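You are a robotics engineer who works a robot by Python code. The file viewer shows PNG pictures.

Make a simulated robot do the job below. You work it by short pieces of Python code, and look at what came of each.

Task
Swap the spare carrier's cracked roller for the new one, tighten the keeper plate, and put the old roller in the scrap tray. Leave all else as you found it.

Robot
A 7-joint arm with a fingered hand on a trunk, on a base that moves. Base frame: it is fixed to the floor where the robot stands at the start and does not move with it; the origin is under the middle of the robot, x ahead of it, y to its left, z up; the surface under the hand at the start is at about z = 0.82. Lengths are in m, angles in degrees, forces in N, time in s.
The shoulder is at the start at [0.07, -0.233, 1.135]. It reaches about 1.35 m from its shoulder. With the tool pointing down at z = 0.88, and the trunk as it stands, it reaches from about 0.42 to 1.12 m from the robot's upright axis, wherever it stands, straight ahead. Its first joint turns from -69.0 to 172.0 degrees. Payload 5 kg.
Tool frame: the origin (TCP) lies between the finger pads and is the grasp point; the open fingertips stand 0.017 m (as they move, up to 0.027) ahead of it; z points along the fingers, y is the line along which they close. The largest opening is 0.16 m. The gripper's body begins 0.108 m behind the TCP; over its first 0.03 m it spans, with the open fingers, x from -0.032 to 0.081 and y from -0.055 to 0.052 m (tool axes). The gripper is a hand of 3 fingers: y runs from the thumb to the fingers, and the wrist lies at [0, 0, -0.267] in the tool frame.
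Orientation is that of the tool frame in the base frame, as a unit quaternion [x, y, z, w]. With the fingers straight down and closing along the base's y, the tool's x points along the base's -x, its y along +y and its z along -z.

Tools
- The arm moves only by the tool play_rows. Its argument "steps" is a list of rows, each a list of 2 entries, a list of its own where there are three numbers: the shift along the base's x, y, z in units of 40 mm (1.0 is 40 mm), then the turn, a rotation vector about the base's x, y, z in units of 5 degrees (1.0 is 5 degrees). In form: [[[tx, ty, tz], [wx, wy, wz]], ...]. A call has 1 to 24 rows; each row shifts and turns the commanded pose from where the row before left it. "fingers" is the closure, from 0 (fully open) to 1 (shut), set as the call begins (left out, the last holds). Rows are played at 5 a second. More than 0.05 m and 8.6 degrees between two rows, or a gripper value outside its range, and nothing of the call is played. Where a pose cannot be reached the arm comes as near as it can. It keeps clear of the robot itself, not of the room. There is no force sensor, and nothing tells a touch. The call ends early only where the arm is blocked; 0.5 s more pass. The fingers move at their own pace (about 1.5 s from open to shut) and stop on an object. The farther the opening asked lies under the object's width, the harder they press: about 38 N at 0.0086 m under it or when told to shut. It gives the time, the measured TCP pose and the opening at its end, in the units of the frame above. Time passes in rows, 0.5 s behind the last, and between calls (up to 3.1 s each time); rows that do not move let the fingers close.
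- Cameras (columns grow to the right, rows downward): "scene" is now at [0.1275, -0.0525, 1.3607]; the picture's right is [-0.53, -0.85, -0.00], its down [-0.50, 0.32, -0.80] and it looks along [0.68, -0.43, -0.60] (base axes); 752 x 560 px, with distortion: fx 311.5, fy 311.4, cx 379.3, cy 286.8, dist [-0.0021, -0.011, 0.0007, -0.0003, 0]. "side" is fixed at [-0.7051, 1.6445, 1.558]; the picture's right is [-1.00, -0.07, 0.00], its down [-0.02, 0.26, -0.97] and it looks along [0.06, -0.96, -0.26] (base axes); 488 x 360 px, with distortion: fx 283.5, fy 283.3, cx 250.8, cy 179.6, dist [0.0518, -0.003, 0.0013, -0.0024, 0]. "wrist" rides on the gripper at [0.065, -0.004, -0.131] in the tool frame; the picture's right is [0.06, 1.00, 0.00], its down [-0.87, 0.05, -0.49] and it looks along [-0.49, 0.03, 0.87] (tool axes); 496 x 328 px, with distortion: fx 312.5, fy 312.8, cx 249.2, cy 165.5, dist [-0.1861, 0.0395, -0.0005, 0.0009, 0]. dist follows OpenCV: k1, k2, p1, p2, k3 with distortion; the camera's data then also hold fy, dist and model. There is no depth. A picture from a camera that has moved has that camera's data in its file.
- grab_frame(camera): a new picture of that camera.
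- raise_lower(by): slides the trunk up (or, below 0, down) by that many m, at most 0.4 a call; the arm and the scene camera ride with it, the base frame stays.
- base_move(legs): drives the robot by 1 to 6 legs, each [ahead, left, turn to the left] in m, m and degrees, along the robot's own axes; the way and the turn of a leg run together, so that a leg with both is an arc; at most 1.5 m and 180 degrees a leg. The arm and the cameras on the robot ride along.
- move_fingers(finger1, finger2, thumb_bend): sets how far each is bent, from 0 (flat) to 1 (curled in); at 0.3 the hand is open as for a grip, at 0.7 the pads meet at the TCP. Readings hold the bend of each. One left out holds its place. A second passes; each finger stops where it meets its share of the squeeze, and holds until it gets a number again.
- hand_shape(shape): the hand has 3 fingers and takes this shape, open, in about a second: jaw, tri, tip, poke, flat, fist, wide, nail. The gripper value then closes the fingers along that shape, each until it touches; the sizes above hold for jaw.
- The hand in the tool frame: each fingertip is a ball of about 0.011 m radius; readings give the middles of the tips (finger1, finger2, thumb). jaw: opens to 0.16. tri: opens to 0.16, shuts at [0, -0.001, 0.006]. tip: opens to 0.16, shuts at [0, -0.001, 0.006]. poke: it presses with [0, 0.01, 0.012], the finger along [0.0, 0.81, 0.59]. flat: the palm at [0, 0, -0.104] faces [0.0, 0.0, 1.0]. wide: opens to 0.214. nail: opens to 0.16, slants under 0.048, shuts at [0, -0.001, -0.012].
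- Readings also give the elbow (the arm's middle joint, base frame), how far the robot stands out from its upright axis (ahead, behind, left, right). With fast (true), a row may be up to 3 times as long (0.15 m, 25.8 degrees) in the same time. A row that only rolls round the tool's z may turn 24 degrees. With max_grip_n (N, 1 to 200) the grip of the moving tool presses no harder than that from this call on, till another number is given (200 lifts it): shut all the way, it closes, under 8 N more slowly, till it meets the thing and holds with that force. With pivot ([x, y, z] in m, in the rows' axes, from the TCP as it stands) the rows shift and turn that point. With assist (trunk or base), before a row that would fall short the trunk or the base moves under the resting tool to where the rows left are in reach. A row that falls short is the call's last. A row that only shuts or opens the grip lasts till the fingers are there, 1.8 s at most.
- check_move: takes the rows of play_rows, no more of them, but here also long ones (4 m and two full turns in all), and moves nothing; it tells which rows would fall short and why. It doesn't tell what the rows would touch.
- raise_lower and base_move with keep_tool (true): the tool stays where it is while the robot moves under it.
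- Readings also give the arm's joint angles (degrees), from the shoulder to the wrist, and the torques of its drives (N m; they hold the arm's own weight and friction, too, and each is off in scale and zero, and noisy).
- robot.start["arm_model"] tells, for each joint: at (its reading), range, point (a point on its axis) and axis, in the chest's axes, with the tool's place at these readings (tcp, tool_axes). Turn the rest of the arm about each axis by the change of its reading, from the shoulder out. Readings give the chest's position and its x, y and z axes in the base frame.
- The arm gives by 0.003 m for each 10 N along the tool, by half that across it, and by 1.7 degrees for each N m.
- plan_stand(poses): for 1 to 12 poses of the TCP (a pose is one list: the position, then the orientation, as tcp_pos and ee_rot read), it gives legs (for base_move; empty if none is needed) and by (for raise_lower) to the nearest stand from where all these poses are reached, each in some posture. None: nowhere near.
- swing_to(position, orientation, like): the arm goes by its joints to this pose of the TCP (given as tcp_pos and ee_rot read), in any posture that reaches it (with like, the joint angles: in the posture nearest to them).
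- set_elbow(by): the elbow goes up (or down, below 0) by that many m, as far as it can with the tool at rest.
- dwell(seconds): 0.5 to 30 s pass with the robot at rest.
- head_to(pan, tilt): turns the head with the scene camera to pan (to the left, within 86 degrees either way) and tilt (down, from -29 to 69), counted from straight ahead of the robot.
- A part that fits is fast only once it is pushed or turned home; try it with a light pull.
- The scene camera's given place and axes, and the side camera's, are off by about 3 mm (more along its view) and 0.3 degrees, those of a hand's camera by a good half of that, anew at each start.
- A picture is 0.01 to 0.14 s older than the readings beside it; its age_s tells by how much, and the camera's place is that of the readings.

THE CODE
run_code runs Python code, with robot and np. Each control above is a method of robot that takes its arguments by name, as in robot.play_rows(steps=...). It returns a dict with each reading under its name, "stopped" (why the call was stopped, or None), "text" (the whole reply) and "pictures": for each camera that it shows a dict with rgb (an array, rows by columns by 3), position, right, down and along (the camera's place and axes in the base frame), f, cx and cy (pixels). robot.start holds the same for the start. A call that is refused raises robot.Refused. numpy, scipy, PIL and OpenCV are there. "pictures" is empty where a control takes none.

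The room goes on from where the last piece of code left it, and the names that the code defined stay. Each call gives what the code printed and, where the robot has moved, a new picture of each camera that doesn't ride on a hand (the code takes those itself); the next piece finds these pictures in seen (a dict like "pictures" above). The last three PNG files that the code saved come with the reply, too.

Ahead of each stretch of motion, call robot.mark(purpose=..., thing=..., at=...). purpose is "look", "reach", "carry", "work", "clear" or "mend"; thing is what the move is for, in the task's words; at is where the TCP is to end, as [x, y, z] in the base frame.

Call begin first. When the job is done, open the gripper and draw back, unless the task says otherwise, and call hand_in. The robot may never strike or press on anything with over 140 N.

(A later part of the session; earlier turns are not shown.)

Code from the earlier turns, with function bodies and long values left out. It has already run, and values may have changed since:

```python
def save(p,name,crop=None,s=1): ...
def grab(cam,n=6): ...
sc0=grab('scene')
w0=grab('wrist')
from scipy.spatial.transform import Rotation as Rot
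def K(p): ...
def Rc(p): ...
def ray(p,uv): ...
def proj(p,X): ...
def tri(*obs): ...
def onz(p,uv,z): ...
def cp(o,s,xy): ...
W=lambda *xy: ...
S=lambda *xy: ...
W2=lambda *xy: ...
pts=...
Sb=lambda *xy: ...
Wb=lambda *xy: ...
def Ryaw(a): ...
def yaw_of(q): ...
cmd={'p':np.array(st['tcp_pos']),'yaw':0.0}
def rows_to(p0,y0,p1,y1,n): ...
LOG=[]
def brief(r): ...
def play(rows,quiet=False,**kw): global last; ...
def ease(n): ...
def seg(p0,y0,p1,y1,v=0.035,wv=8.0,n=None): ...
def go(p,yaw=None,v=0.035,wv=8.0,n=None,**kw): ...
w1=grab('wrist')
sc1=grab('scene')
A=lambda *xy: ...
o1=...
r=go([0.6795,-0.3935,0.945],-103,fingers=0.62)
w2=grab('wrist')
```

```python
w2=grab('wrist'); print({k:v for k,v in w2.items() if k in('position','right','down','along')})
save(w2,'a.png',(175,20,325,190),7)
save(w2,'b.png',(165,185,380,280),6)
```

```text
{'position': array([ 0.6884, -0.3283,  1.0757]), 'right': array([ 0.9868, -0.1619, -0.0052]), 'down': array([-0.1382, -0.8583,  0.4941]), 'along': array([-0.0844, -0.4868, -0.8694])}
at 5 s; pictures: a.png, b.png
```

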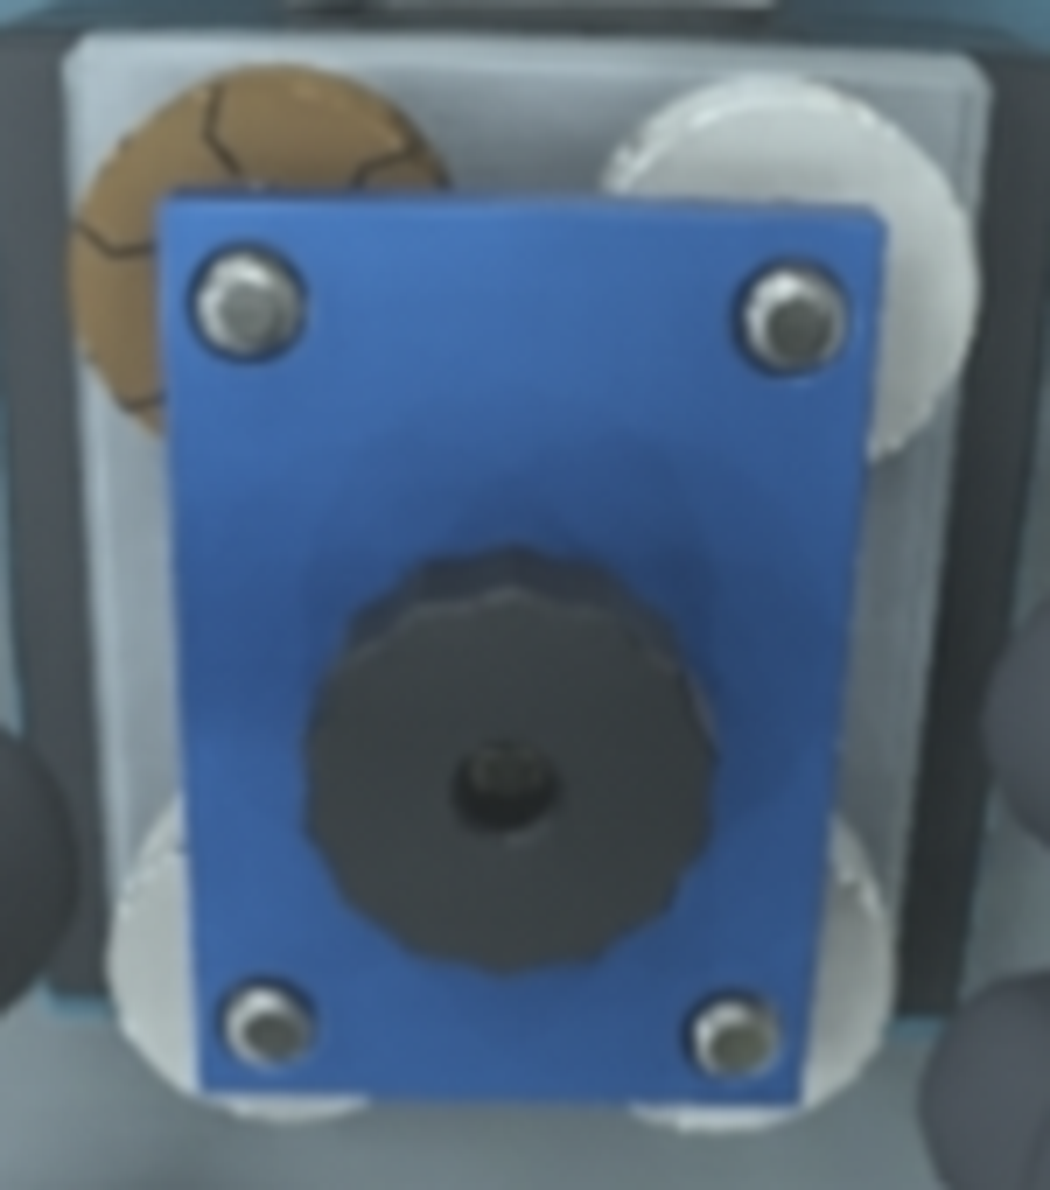

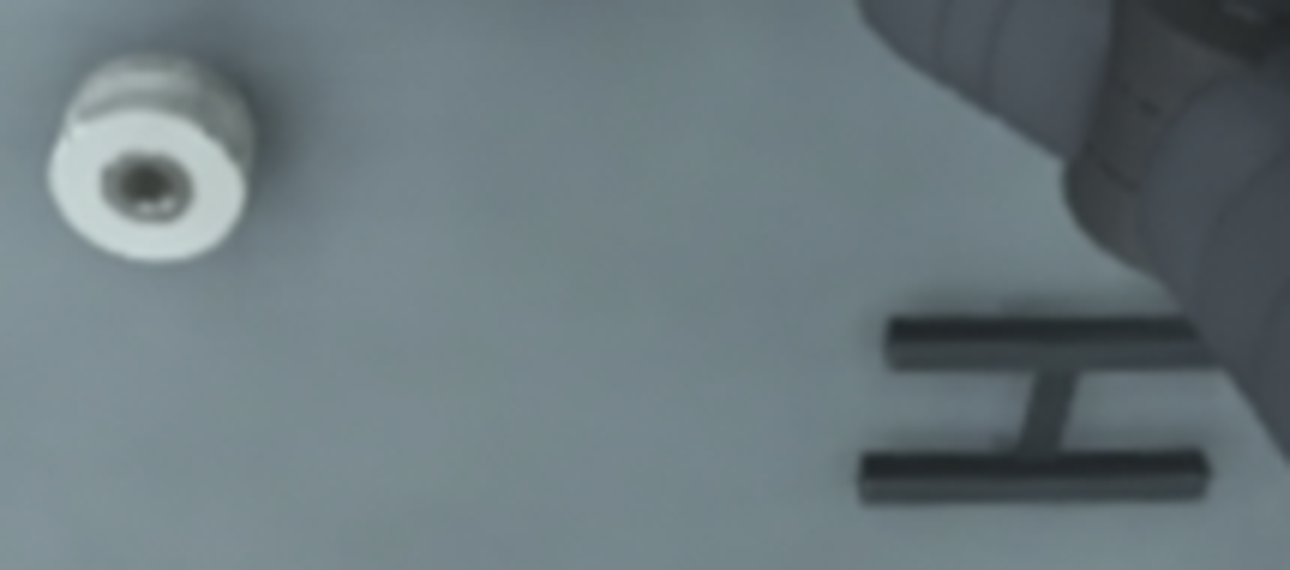

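```python
from scipy.optimize import least_squares
B=lambda *xy:cp((175,20),7,xy)
PICS={'w0':w0,'w1':w1,'w2':w2,'sc0':sc0}
OBS=[]
def add(pic,d,s=0.4):
    for k,v in d.items(): OBS.append((pic,k,np.array(v,float),s))
add('w2',{'pinNL':B(245,318),'pinFL':B(792,332),'pinNR':B(272,1040),'pinFR':B(738,1052),'hNL':B(248,302),'hFL':B(792,318),'hNR':B(266,1023),'hFR':B(735,1037),'knob':B(507,787),
 'plateNL':B(157,205),'plateFL':B(888,222),'plateNR':B(201,1092),'plateFR':B(802,1105),'newtop':cp((165,185),6,(147,187))})
add('w1',{'pinNL':A(946,338),'pinNR':A(207,468),'pinFL':A(1004,785),'pinFR':A(323,901),'hNL':A(946,322),'hNR':A(215,459),'hFL':A(1003,769),'hFR':A(326,886),'knob':A(621,695),
 'plateNL':A(1030,229),'plateNR':A(115,403),'plateFL':A(1094,820),'plateFR':A(266,957),'newtop':cp((75,25),12,(323,393))})
add('w0',{k:pts[k][0] for k in ['pinNL','pinNR','pinFL','pinFR','knob','plateNL','plateNR','plateFL','plateFR','newtop','baseNL','baseNR','baseFL']},0.6)
add('sc0',{k:pts[k][1] for k in ['pinNL','pinNR','pinFL','pinFR','knob','plateNL','plateNR','newtop','baseNL','baseNR','baseFL']},0.6)
def corr(p,m,n=np.zeros(6)):
    R=Rc(p); q=dict(p)
    q['position']=np.array(p['position'])+R@m[:3]+n[:3]
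    R2=Rot.from_rotvec(n[3:]).as_matrix()@R@Rot.from_rotvec(m[3:]).as_matrix()
    q['right'],q['down'],q['along']=R2.T; return q
def bundle(verbose=True):
    global MW,MS,PT,CP
    names=sorted({o[1] for o in OBS if sum(x[1]==o[1] for x in OBS)>1}); pn=list(PICS)
    X0=[tri(*[(PICS[o[0]],o[2]) for o in OBS if o[1]==k])[0] for k in names]
    x0=np.r_[np.zeros(12+6*len(pn)),np.ravel(X0)]
    def cams(x): return {k:corr(PICS[k],x[:6] if k[0]=='w' else x[6:12],x[12+6*i:18+6*i]) for i,k in enumerate(pn)}
    def f(x):
        C=cams(x); X=dict(zip(names,x[12+6*len(pn):].reshape(-1,3))); res=[]
        for k in pn:
            ob=[o for o in OBS if o[0]==k and o[1] in X]
            if ob: res+=list(((proj(C[k],[X[o[1]] for o in ob])-[o[2] for o in ob])/np.array([[o[3]] for o in ob])).ravel())
        res+=list(x[:3]/0.0015)+list(x[3:6]/0.003)+list(x[6:9]/0.003)+list(x[9:12]/0.005)
        n=x[12:12+6*len(pn)].reshape(-1,6); res+=list((n[:,:3]/0.0004).ravel())+list((n[:,3:]/0.0015).ravel())
        return np.array(res)
    s=least_squares(f,x0,x_scale=1e-3); x=s.x
    MW,MS=x[:6],x[6:12]; CP=cams(x); PT=dict(zip(names,x[12+6*len(pn):].reshape(-1,3)))
    if verbose:
        print('rms',np.sqrt(np.mean(s.fun**2)),'MW',MW,'MS',MS); print(x[12:12+6*len(pn)].reshape(-1,6))
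        for k in names: print(k,PT[k])
bundle()
```

```text
rms 0.40514505620924074 MW [ 0.0005 -0.0008 -0.0002 -0.0018  0.0011  0.0002] MS [ 0.0004 -0.0007 -0.0004  0.0006  0.0013  0.0014]
[[-0.     -0.     -0.      0.0002  0.0003 -0.0007]
 [-0.      0.     -0.0001 -0.     -0.0002  0.0012]
 [ 0.     -0.      0.0001 -0.0004  0.0002 -0.0004]
 [-0.     -0.      0.      0.     -0.0001 -0.0002]]
baseFL [ 0.7471 -0.3309  0.8335]
baseNL [ 0.6309 -0.3097  0.8311]
baseNR [ 0.6034 -0.4542  0.8318]
hFL [ 0.7034 -0.3656  0.9034]
hFR [ 0.6912 -0.4289  0.9038]
hNL [ 0.6617 -0.3575  0.9034]
hNR [ 0.6495 -0.4206  0.9042]
knob [ 0.6764 -0.3932  0.923 ]
newtop [ 0.5977 -0.5101  0.8354]
pinFL [ 0.703  -0.3659  0.9072]
pinFR [ 0.6913 -0.429   0.9064]
pinNL [ 0.6619 -0.3581  0.9072]
pinNR [ 0.6499 -0.4213  0.9058]
plateFL [ 0.7115 -0.3592  0.9035]
plateFR [ 0.6966 -0.4377  0.903 ]
plateNL [ 0.6564 -0.3487  0.904 ]
plateNR [ 0.6417 -0.427   0.9035]
at 5 s; pictures: none, as the robot has not moved
```

```python
C0=np.array([0.6765,-0.3932]); CY=-10.95
def off(): return cmd['p']-np.array(last['tcp_pos'])
o=off()
r=go([C0[0]+o[0],C0[1]+o[1],0.9245],v=0.008,fingers=0.72)
w3=grab('wrist'); save(w3,'a.png',(150,60,350,240),5)
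```

```text
t 6.5 tcp [0.6764, -0.395, 0.9256] yaw -102.75 zax [-0.0059 -0.0022 -1.    ] w 0.0453 stopped None
   cmd [ 0.6779 -0.3949  0.9245] -103.0 tips [[0.015, 0.0318, 0.0059], [-0.0156, 0.0324, 0.0059], [-0.0001, -0.034, 0.0038]] bend [0.59, 0.59, 0.59]
   q [-38.1, 132.7, 35.4, 115.0, -65.8, 24.2, 159.4] tau [37.37, 20.03, 15.49, -8.0, 0.0, 0.28, 0.2]
at 6 s; pictures: scene, side, a.png
```

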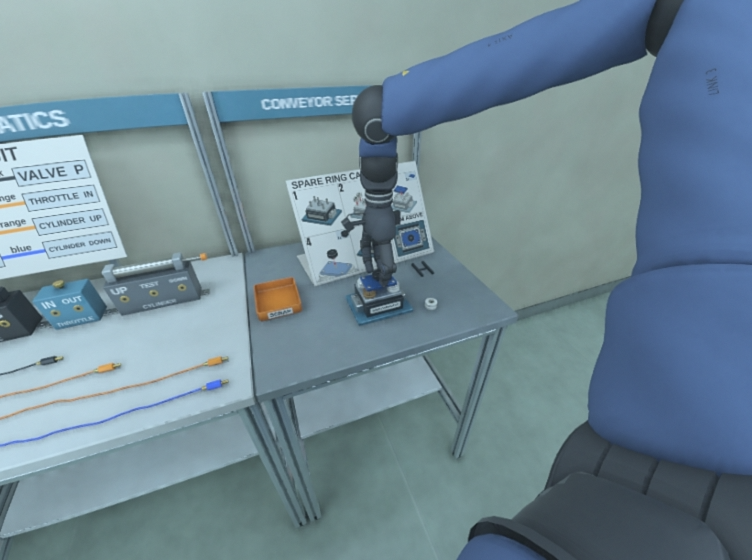

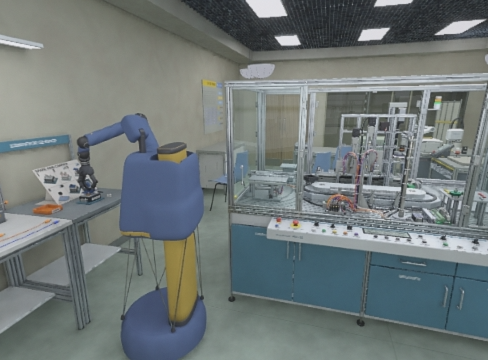

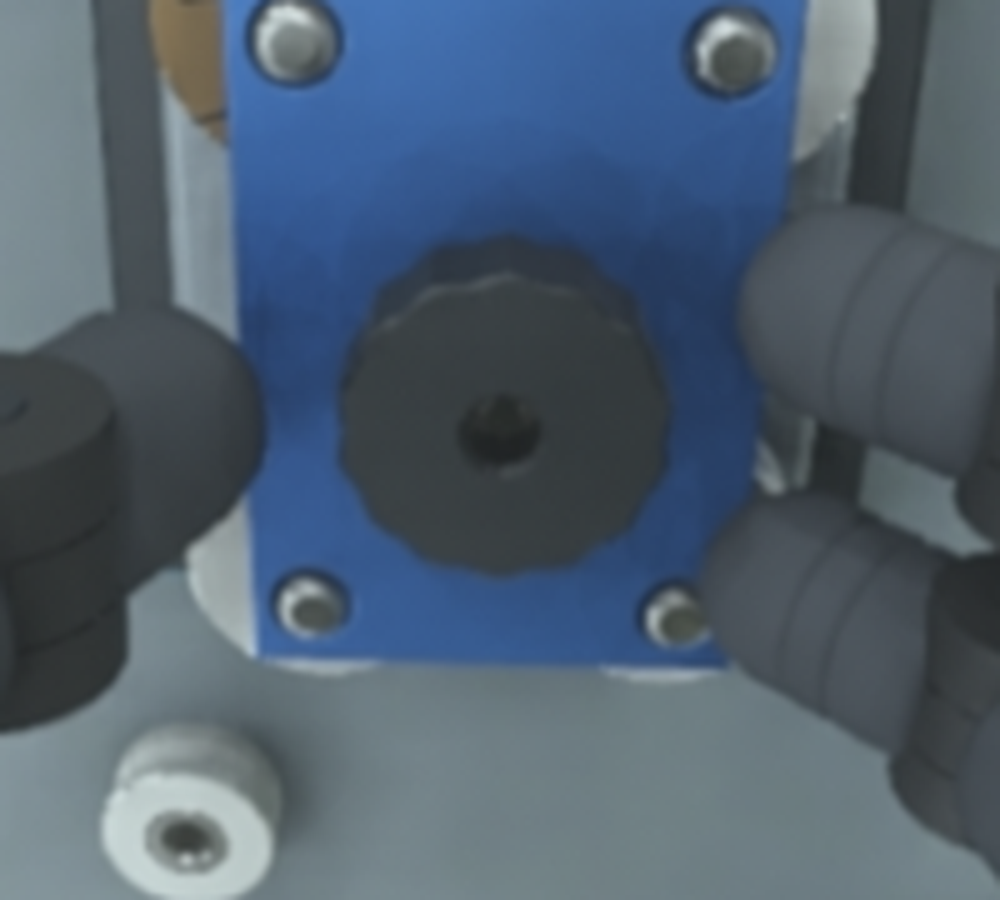

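```python
for p,rr in ((w0,robot.start),(w1,LOG[0]),(w2,LOG[1]),(w3,LOG[2])):
    Rt=Rot.from_quat(rr['ee_rot']).as_matrix()
    print(Rt.T@(p['position']-np.array(rr['tcp_pos'])), (Rt.T@Rc(p)).T.ravel())
w3=grab('wrist')
c3=corr(w3,MW)
D=lambda *xy:cp((150,60),5,xy)
print(onz(c3,D(500,433),0.923), onz(c3,D(292,52),0.9068)-PT['pinNL'], onz(c3,D(312,615),0.9068)-PT['pinNR'])
print(w3['position'])
```

```text
[ 0.065  -0.0051 -0.132 ] [ 0.0618  0.9981  0.0013 -0.8697  0.0545 -0.4906 -0.4898  0.0292  0.8714]
[ 0.0653 -0.003  -0.1312] [ 0.0595  0.9982  0.0015 -0.8699  0.0526 -0.4904 -0.4896  0.0278  0.8715]
[ 0.0639 -0.005  -0.1307] [ 0.0627  0.998  -0.0018 -0.8686  0.0537 -0.4926 -0.4915  0.0325  0.8703]
[ 0.0645 -0.0045 -0.1303] [ 0.0623  0.9981 -0.0019 -0.8695  0.0533 -0.491  -0.49    0.0322  0.8711]
[ 0.6771 -0.3943  0.923 ] [ 0.0008 -0.001  -0.0004] [ 0.0012 -0.      0.001 ]
[ 0.687  -0.3308  1.0557]
at 6 s; pictures: none, as the robot has not moved
```

```python
r=play([[[0.0005/0.04,0.0007/0.04,0],[0,0,0]]]+[[[0,0,0],[0,0,0]]]*2,fingers=1.0)
w4=grab('wrist'); save(w4,'a.png',(150,60,350,240),5)
```

```text
t 9.3 tcp [0.6767, -0.3942, 0.9248] yaw -102.75 zax [-0.0031 -0.0025 -1.    ] w 0.0229 stopped None
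   cmd [ 0.6784 -0.3942  0.9245] -103.0 tips [[0.0148, 0.0192, 0.0058], [-0.015, 0.0157, 0.005], [0.0005, -0.0238, 0.004]] bend [0.66, 0.68, 0.63]
   q [-38.3, 132.8, 35.5, 115.0, -65.7, 24.1, 159.6] tau [40.13, 20.54, 17.6, -9.27, 0.52, -0.16, 0.18]
at 9 s; pictures: scene, side, a.png
```

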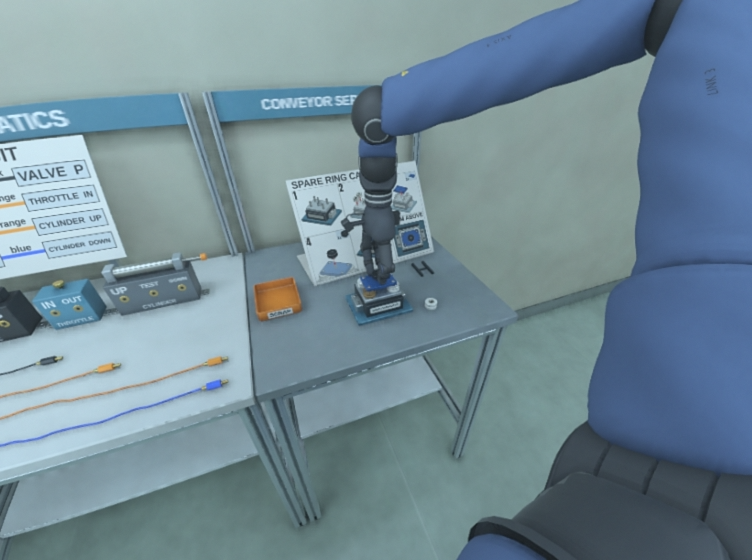

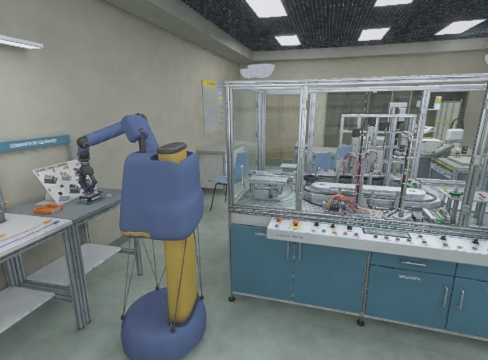

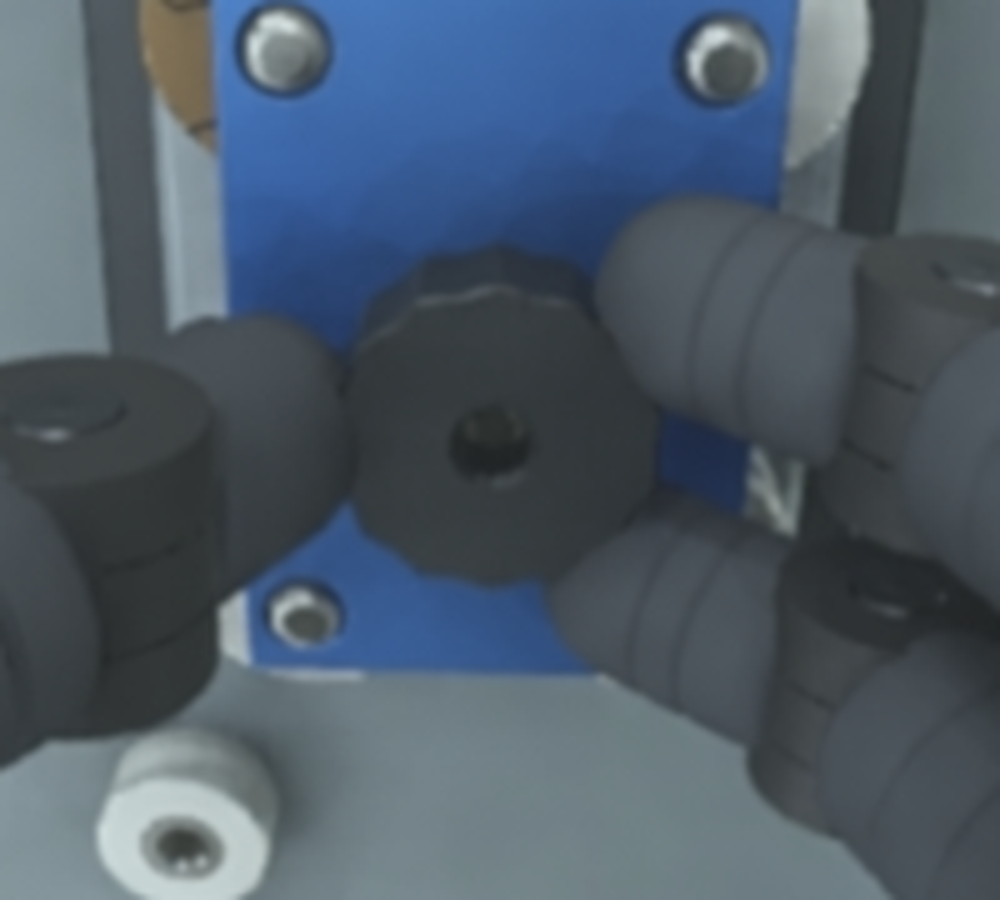

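```python
MT=np.array([0.0647,-0.0044,-0.131])
Ms=[Rot.from_quat(rr['ee_rot']).as_matrix().T@Rc(p) for p,rr in ((w0,robot.start),(w1,LOG[0]),(w2,LOG[1]),(w3,LOG[2]),(w4,LOG[3]))]
MR=Rot.from_matrix(Ms).mean().as_matrix()
def toolcam():
    q=dict(w0); q['position']=MT; q['right'],q['down'],q['along']=MR.T; q.pop('rgb'); return corr(q,MW)
TC=toolcam()
kt=onz(TC,D(490,445),0.0018); print('knob in tool',kt)
def roll(deg,kt,dz=0,step=15,**kw):
    n=int(np.ceil(abs(deg)/step))+1
    piv=Ryaw(cmd['yaw']).apply([kt[0],kt[1],0]); p0=cmd['p'].copy(); y0=cmd['yaw']
    rows=[[[0,0,dz*f/0.04],[0,0,deg*f/5]] for f in ease(n)]
    r=play(rows,quiet=True,pivot=[float(x) for x in piv],fast=bool(abs(deg)*ease(n).max()>8.5),**kw)
    cmd['p']=p0+piv-Ryaw(cmd['yaw']).apply([kt[0],kt[1],0])+[0,0,dz]
    brief(r); return r
robot.mark(purpose='work',thing='keeper plate knob (unscrew)',at=[0.6765,-0.3932,0.926])
r=roll(120,kt,dz=0.0006,step=12)
w5=grab('wrist'); save(w5,'a.png',(150,60,350,240),5)
```

```text
knob in tool [-0.0003 -0.0006  0.0018]
t 12.1 tcp [0.6777, -0.3928, 0.9255] yaw 17.25 zax [ 0.0014  0.0043 -1.    ] w 0.0228 stopped None
   cmd [ 0.6774 -0.3939  0.9251] 17.0 tips [[0.0148, 0.0192, 0.0058], [-0.015, 0.0157, 0.005], [0.0001, -0.0233, 0.0041]] bend [0.66, 0.68, 0.63]
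   q [-34.6, 136.2, 28.8, 115.6, -59.1, 25.7, 41.1] tau [41.36, 18.94, 13.15, -7.25, -2.92, 1.86, 0.15]
at 12 s; pictures: scene, side, a.png
```

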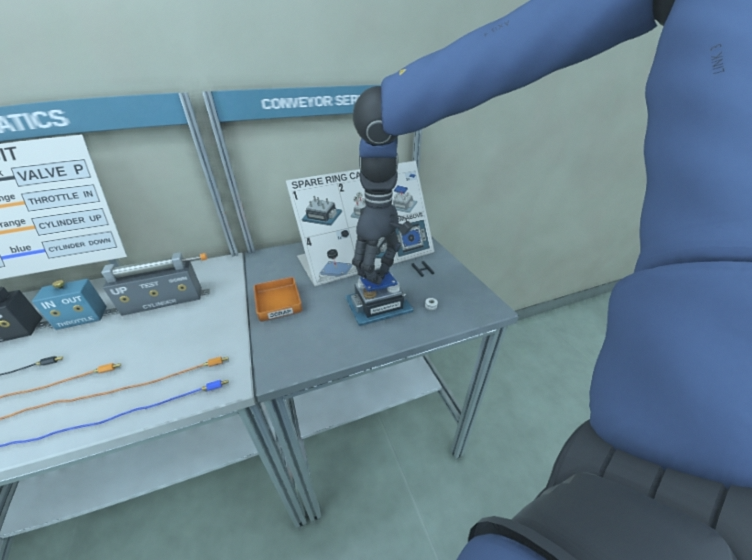

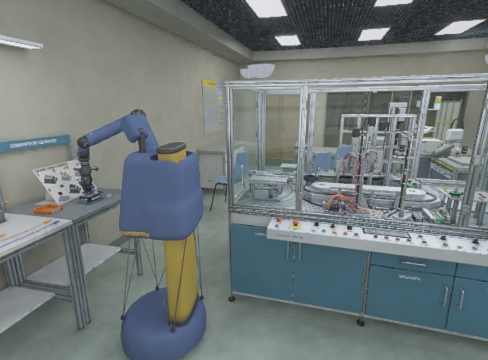

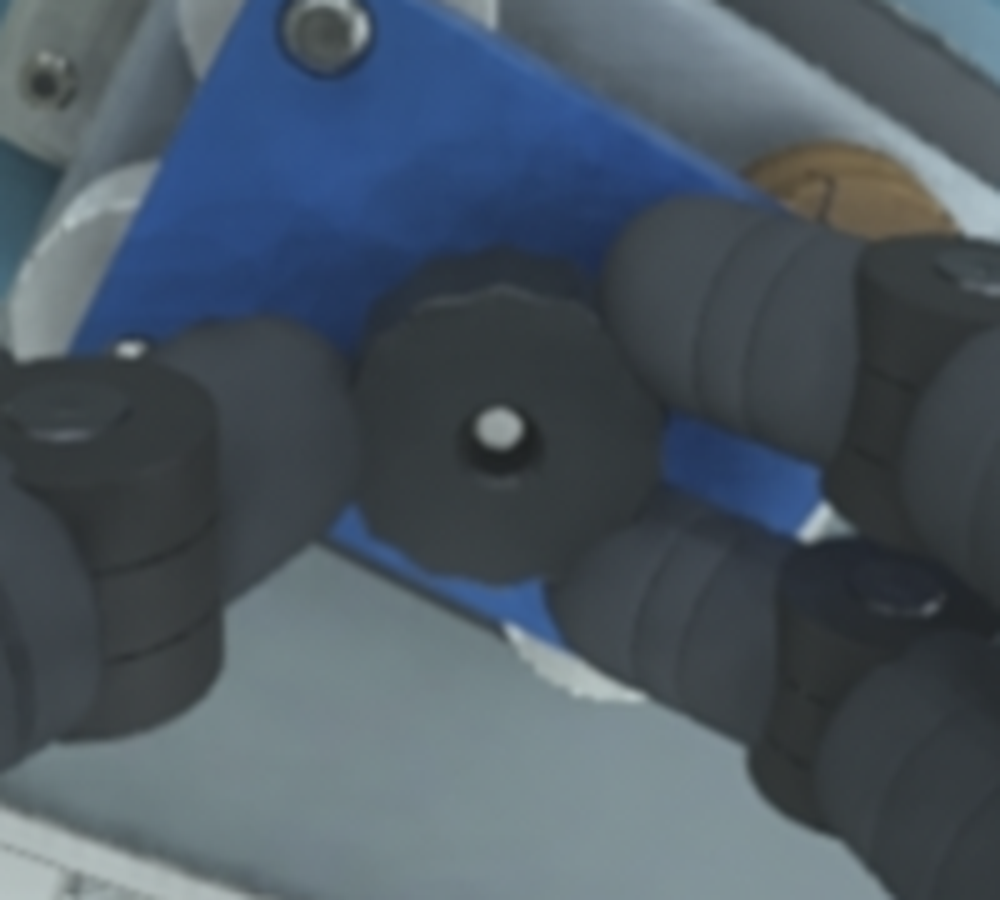

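```python
AM=robot.start['arm_model']
def fk(rr):
    q=np.radians(np.array(rr['joint angles'])-AM['at']); R=np.eye(3); t=np.zeros(3); ax=[];pt=[];Ts=[]
    Rch=np.array(rr['chest axes']).T; pc=np.array(rr['chest position'])
    for i in range(7):
        a=np.array(AM['axis'][i]); a/=np.linalg.norm(a); p=np.array(AM['point'][i])
        ax.append(Rch@R@a); pt.append(pc+Rch@(R@p+t))
        Ri=Rot.from_rotvec(a*q[i]).as_matrix(); t=t+R@(p-Ri@p); R=R@Ri; Ts.append((Rch@R,pc+Rch@t))
    return np.array(ax),np.array(pt),pc+Rch@(R@np.array(AM['tcp'])+t),Ts
def Jv(rr):
    ax,pt,tcp,_=fk(rr); return np.cross(ax,tcp-pt),ax
for rr in [robot.start]+LOG:
    J,ax=Jv(rr); print(fk(rr)[2]-rr['tcp_pos'],rr['joint torques'])
print(J,ax)
tau=np.array(last['joint torques'])-[0,0,0,0,-0.05,0.22,0.17]
print('force on hand xy',-np.linalg.solve(J[4:6,:2],tau[4:6]))
J3,_=Jv(LOG[3]); t3=np.array(LOG[3]['joint torques'])-LOG[2]['joint torques']
print('at grip',-np.linalg.lstsq(J3,t3,rcond=None)[0],-np.linalg.solve(J3[4:6,:2],t3[4:6]))
sc=grab('scene'); save(sc,'b.png',(335,255,445,335),10); print(proj(corr(sc,MS),[PT['baseNL'],PT['baseNR']])-[334.5,254.5])
save(w5,'a.png',None,2.5)
```

```text
[-0.0032  0.0044  0.0042] [26.08, 20.48, 11.68, -12.7, -0.15, 0.22, 0.16]
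[-0.0005  0.0056  0.0045] [35.98, 19.61, 14.18, -9.5, -0.07, 0.15, 0.2]
[-0.0015  0.0021  0.0046] [37.54, 19.78, 15.4, -8.18, -0.06, 0.25, 0.15]
[-0.002   0.0041  0.0045] [37.37, 20.03, 15.49, -8.0, 0.0, 0.28, 0.2]
[-0.0017  0.0043  0.0039] [40.13, 20.54, 17.6, -9.27, 0.52, -0.16, 0.18]
[-0.0014  0.003   0.0043] [41.36, 18.94, 13.15, -7.25, -2.92, 1.86, 0.15]
[[ 0.2052 -0.0003  0.6034]
 [ 0.0883  0.1752  0.1275]
 [ 0.234   0.4422  0.3541]
 [-0.5056  0.2347 -0.2249]
 [ 0.1759  0.2847  0.0011]
 [-0.227   0.1403 -0.0011]
 [-0.0001  0.0001 -0.    ]] [[ 0.0002 -1.     -0.0005]
 [-0.8218 -0.0004  0.5698]
 [ 0.4114 -0.6923  0.5929]
 [-0.0505  0.6321  0.7733]
 [ 0.7643 -0.4739  0.4374]
 [ 0.5257  0.8507  0.0032]
 [ 0.0053  0.0005 -1.    ]]
force on hand xy [9.7375 4.0644]
at grip [-1.4944 -0.5339 -3.9674] [-2.2235 -0.3832]
[[24.7721 69.122 ]
 [78.5981 54.504 ]]
at 12 s; pictures: b.png, a.png
```

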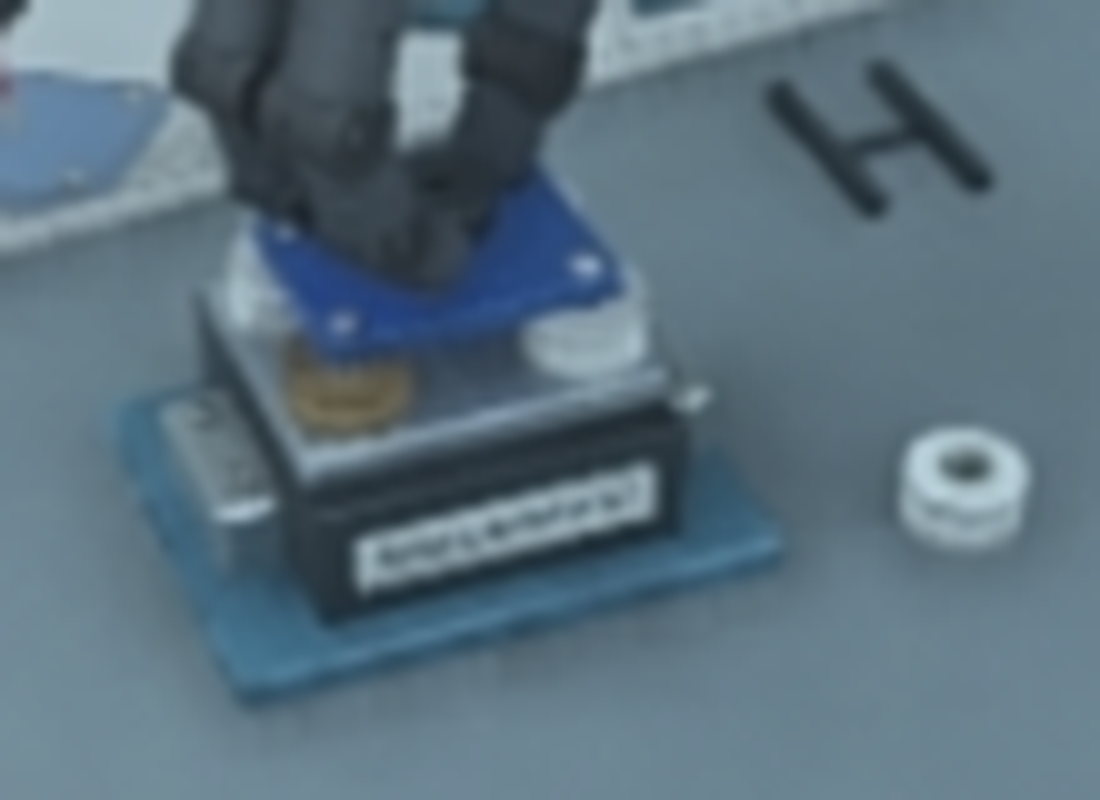

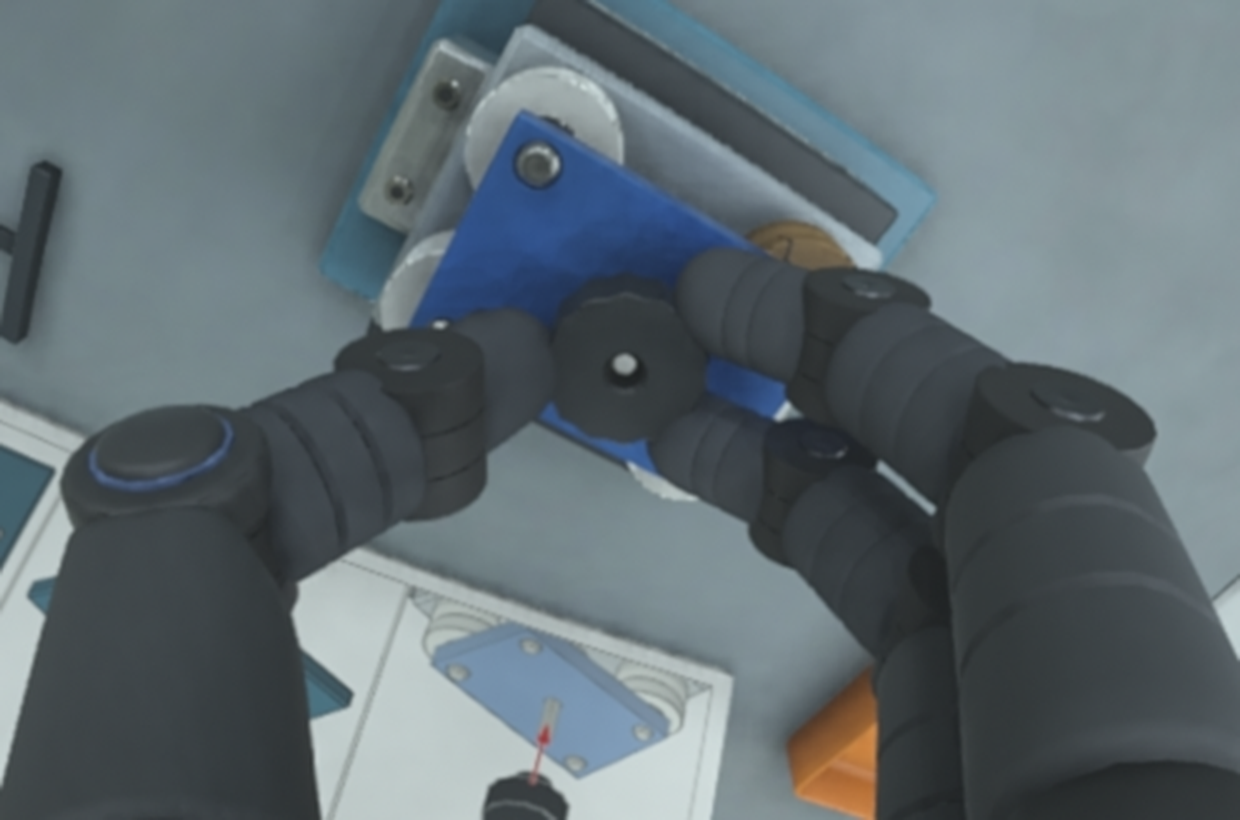

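```python
def fxy(rr=None):
    rr=rr or last; J,_=Jv(rr); tau=np.array(rr['joint torques'])-[0,0,0,0,-0.05,0.22,0.17]
    return -np.linalg.solve(J[4:6,:2],tau[4:6])
def roll(deg,kt,c=None,dz=0,step=15,**kw):
    n=int(np.ceil(abs(deg)/step))+1
    piv=Ryaw(cmd['yaw']).apply([kt[0],kt[1],0]); p0=cmd['p'].copy()
    sh=np.zeros(3) if c is None else np.r_[np.array(c)-(p0+piv)[:2],0]
    e=ease(n); e2=np.zeros(n); e2[:min(2,n)]=1/min(2,n)
    rows=[[(np.array([0,0,dz*f])+sh*g)/0.04,[0,0,deg*f/5]] for f,g in zip(e,e2)]
    r=play(rows,quiet=True,pivot=[float(x) for x in piv],fast=bool(abs(deg)*e.max()>8.5),**kw)
    cmd['p']=p0+piv+sh-Ryaw(cmd['yaw']).apply([kt[0],kt[1],0])+[0,0,dz]
    brief(r); print('   Fxy',fxy(r)); return r
kt=np.array([0.0006,0.0]); cc=np.array([0.6782,-0.3936])
r=roll(198,kt,cc,dz=0.001,step=16)
w6=grab('wrist'); save(w6,'a.png',(150,60,350,240),5); save(w6,'b.png',None,2.5)
```

```text
t 15.3 tcp [0.6749, -0.3937, 0.926] yaw -145.09 zax [-0.007  -0.0043 -1.    ] w 0.0225 stopped None
   cmd [ 0.6777 -0.3939  0.9261] 215.0 tips [[0.0149, 0.0181, 0.006], [-0.015, 0.0155, 0.0058], [-0.0007, -0.0235, 0.0031]] bend [0.66, 0.68, 0.63]
   q [-33.1, 138.6, 25.4, 115.7, -56.1, 27.0, -156.0] tau [42.98, 19.82, 16.19, -12.82, 0.64, -0.81, 0.19]
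   Fxy [-4.3799  0.2099]
at 15 s; pictures: scene, side, a.png, b.png
```

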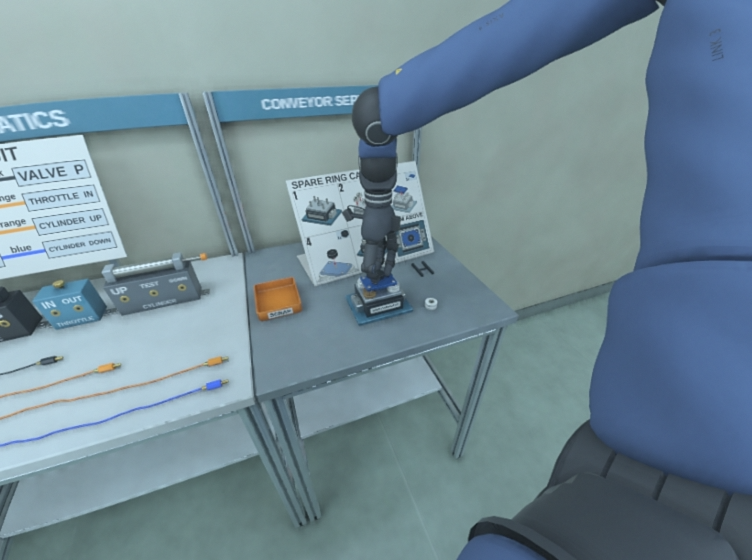

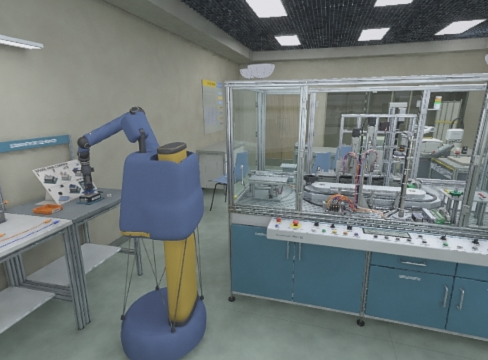

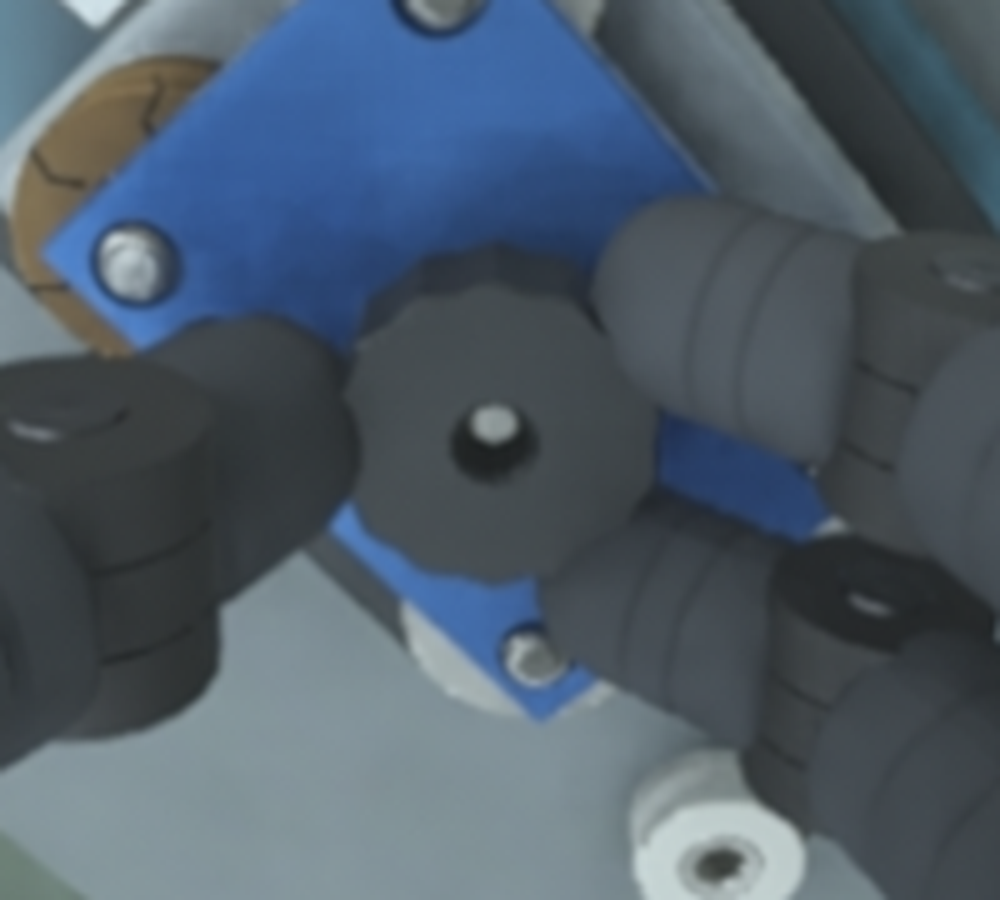

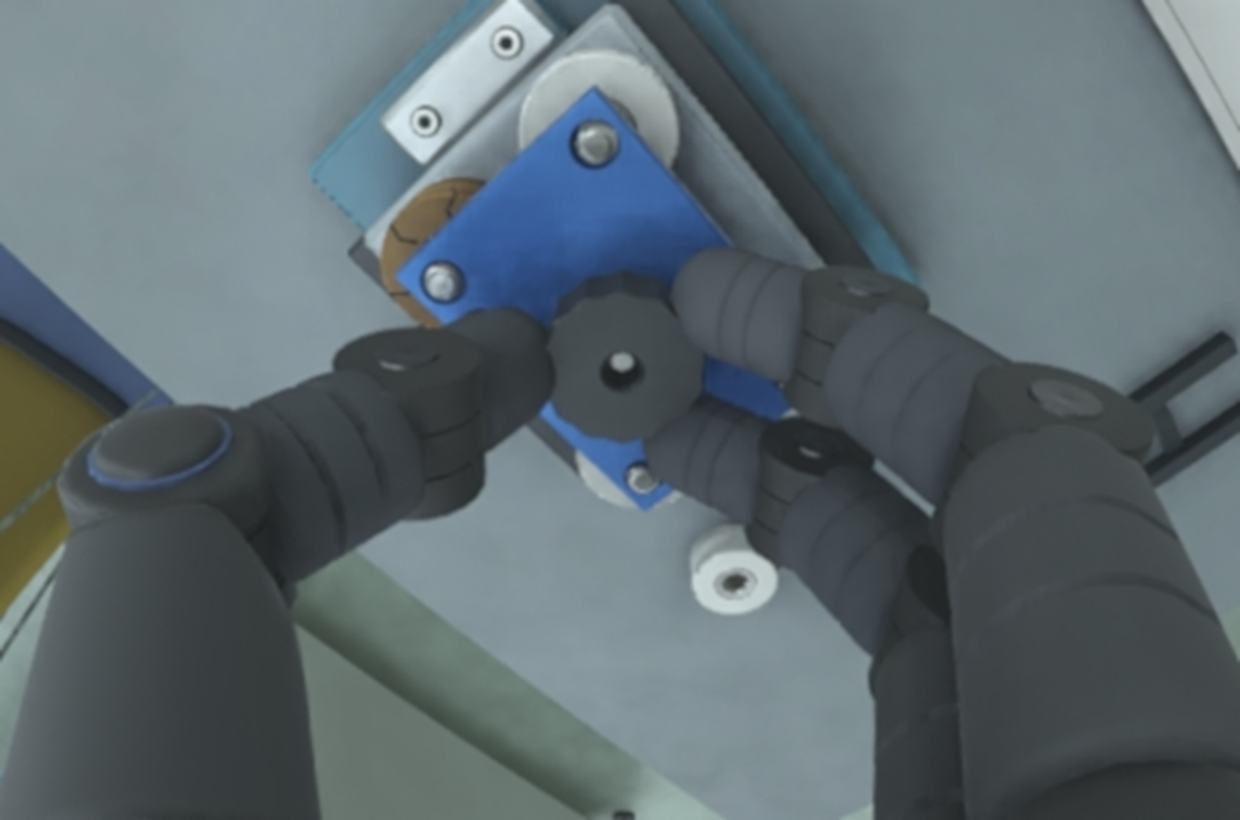

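```python
Z=[[0,0,0],[0,0,0]]
def rewind(to,fingers=0.72,step=23.5):
    deg=to-cmd['yaw']; n=int(np.ceil(abs(deg)/step))+1
    return play([Z]+[[[0,0,0],[0,0,deg*f/5]] for f in ease(n)],fingers=fingers)
r=rewind(-104)
wa=grab('wrist'); save(wa,'a.png',(150,60,350,240),5)
```

```text
t 20.2 tcp [0.6755, -0.3945, 0.9284] yaw -103.97 zax [-0.0056  0.0007 -1.    ] w 0.0463 stopped None
   cmd [ 0.6777 -0.3939  0.9261] -104.0 tips [[0.0151, 0.0332, 0.0059], [-0.0148, 0.0331, 0.0059], [-0.0008, -0.0345, 0.0047]] bend [0.59, 0.59, 0.58]
   q [-42.4, 129.3, 43.1, 114.5, -72.1, 22.5, 159.2] tau [38.29, 18.69, 16.35, -6.9, -0.07, 0.13, 0.17]
at 20 s; pictures: scene, side, a.png
```

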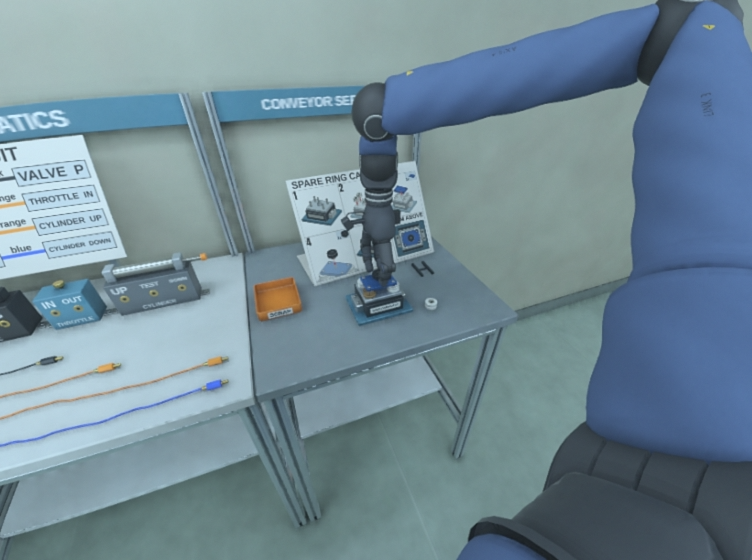

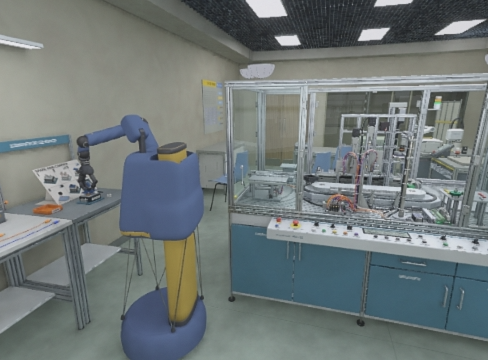

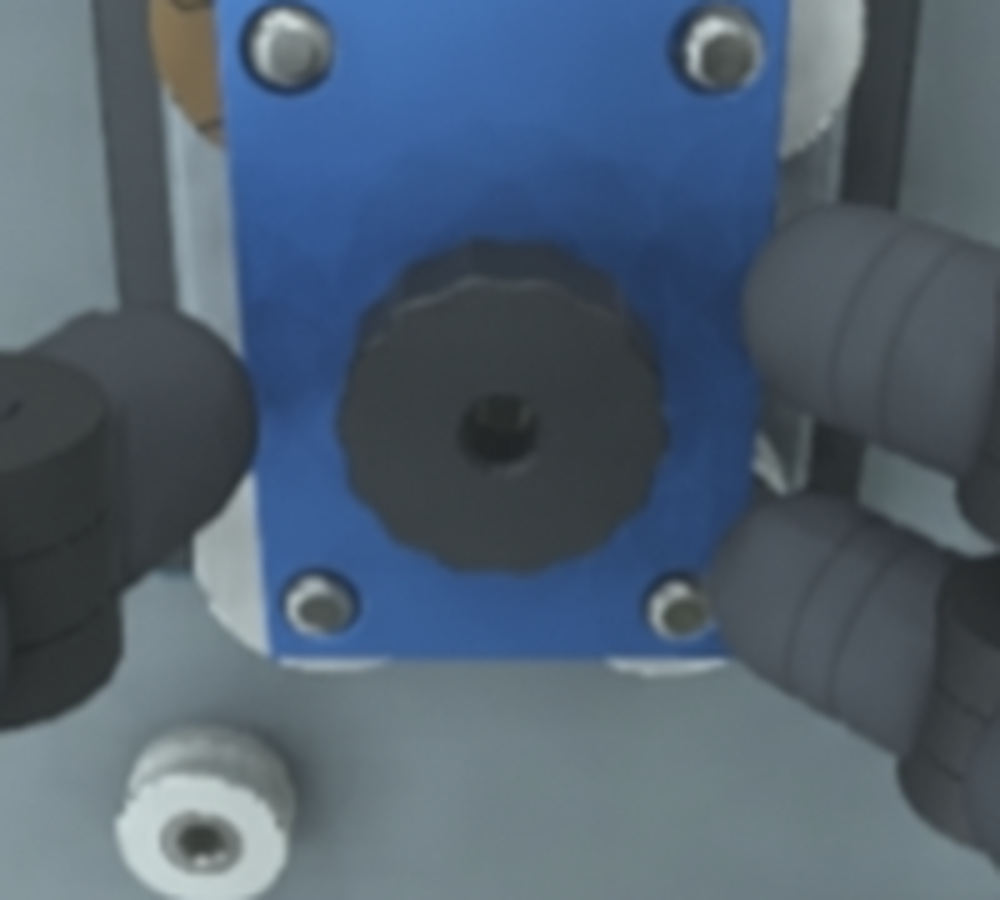

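```python
def grip(sh=(0,0,0),n=1,**kw):
    return play([[np.array(sh)/0.04,[0,0,0]]] if np.any(sh) and n==0 else ([[np.array(sh)/0.04,[0,0,0]]] if np.any(sh) else [])+[Z]*n,fingers=1.0,**kw)
r=grip(); print(fxy())
kt=np.array([0.0005,0.0]); cc=np.array([0.6780,-0.3936])
r=roll(322,kt,cc,dz=0.0014,step=18)
wa=grab('wrist'); save(wa,'a.png',(150,60,350,240),5)
```

```text
t 22.0 tcp [0.6768, -0.394, 0.9285] yaw -103.97 zax [ 0.0012 -0.0016 -1.    ] w 0.0244 stopped None
   cmd [ 0.6777 -0.3939  0.9261] -104.0 tips [[0.015, 0.0205, 0.0054], [-0.0144, 0.0171, 0.0064], [0.0003, -0.0245, 0.0046]] bend [0.66, 0.67, 0.63]
   q [-42.3, 129.4, 43.1, 114.7, -72.1, 22.1, 159.5] tau [38.93, 18.53, 16.45, -7.25, -0.08, 0.13, 0.21]
[-0.2285  0.2632]
t 26.3 tcp [0.676, -0.3932, 0.9284] yaw -141.72 zax [-0.0012 -0.0025 -1.    ] w 0.0235 stopped None
   cmd [ 0.6776 -0.3939  0.9275] 218.0 tips [[0.0148, 0.0192, 0.0054], [-0.0151, 0.0166, 0.0049], [-0.0009, -0.0238, 0.0037]] bend [0.66, 0.67, 0.63]
   q [-33.2, 138.0, 26.4, 115.7, -57.1, 26.8, -159.4] tau [40.31, 19.41, 13.52, -10.55, -1.05, -0.2, 0.16]
   Fxy [0.2129 3.3886]
at 26 s; pictures: scene, side, a.png
```

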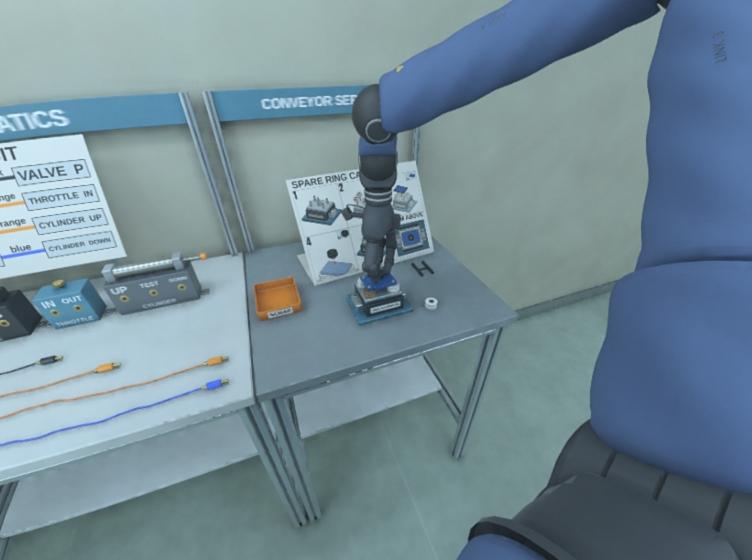

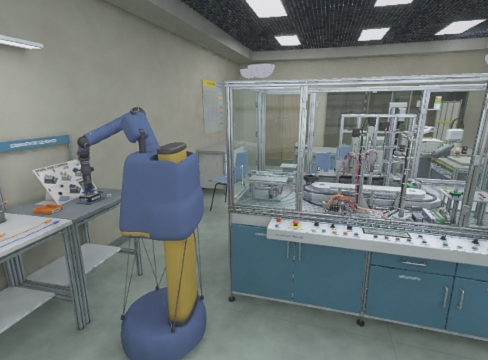

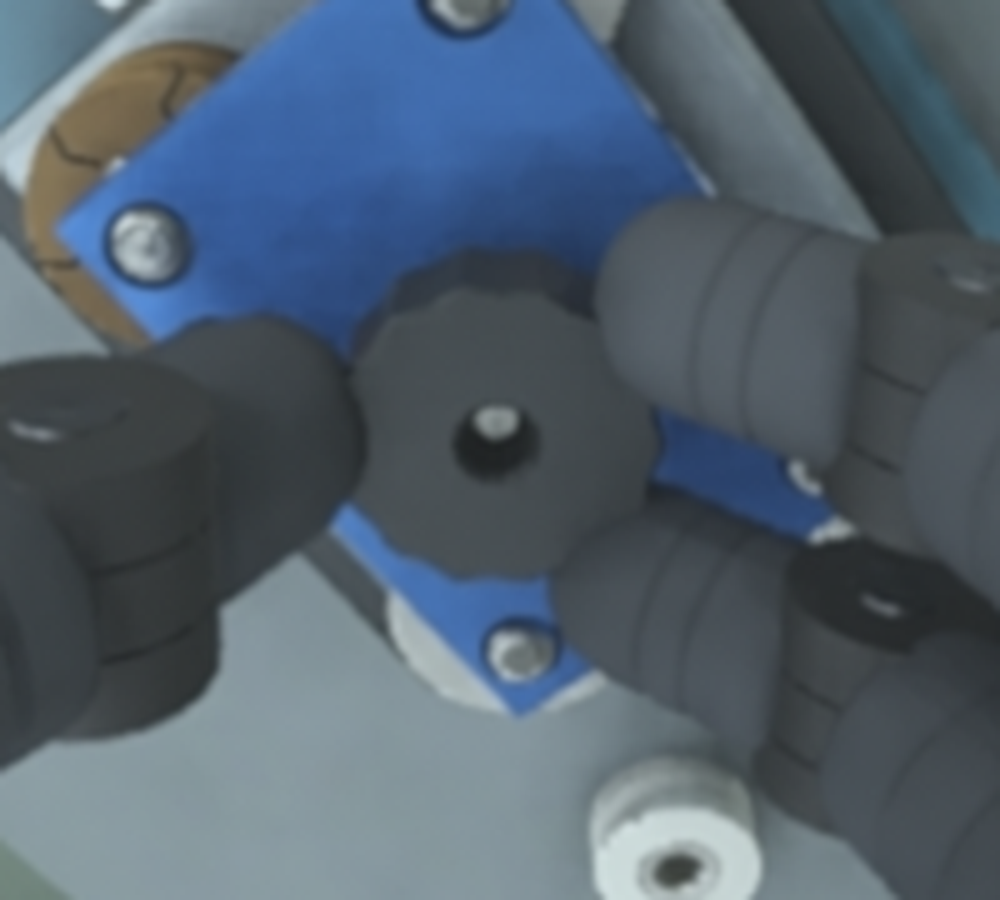

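```python
r=go(cmd['p']+[0,0.0003,0.002],n=1); print(fxy())
wb=grab('wrist'); save(wb,'a.png',(150,60,350,240),5)
```

```text
t 26.8 tcp [0.6759, -0.3932, 0.9287] yaw -141.72 zax [-0.0012 -0.0025 -1.    ] w 0.0235 stopped None
   cmd [ 0.6776 -0.3936  0.9295] 218.0 tips [[0.0148, 0.0192, 0.0054], [-0.0151, 0.0166, 0.0049], [-0.0009, -0.0238, 0.0037]] bend [0.66, 0.67, 0.63]
   q [-33.0, 138.0, 26.3, 115.8, -57.1, 26.9, -159.4] tau [42.56, 20.03, 15.35, -11.84, -1.24, -0.12, 0.21]
[0.7649 3.7245]
at 27 s; pictures: scene, side, a.png
```

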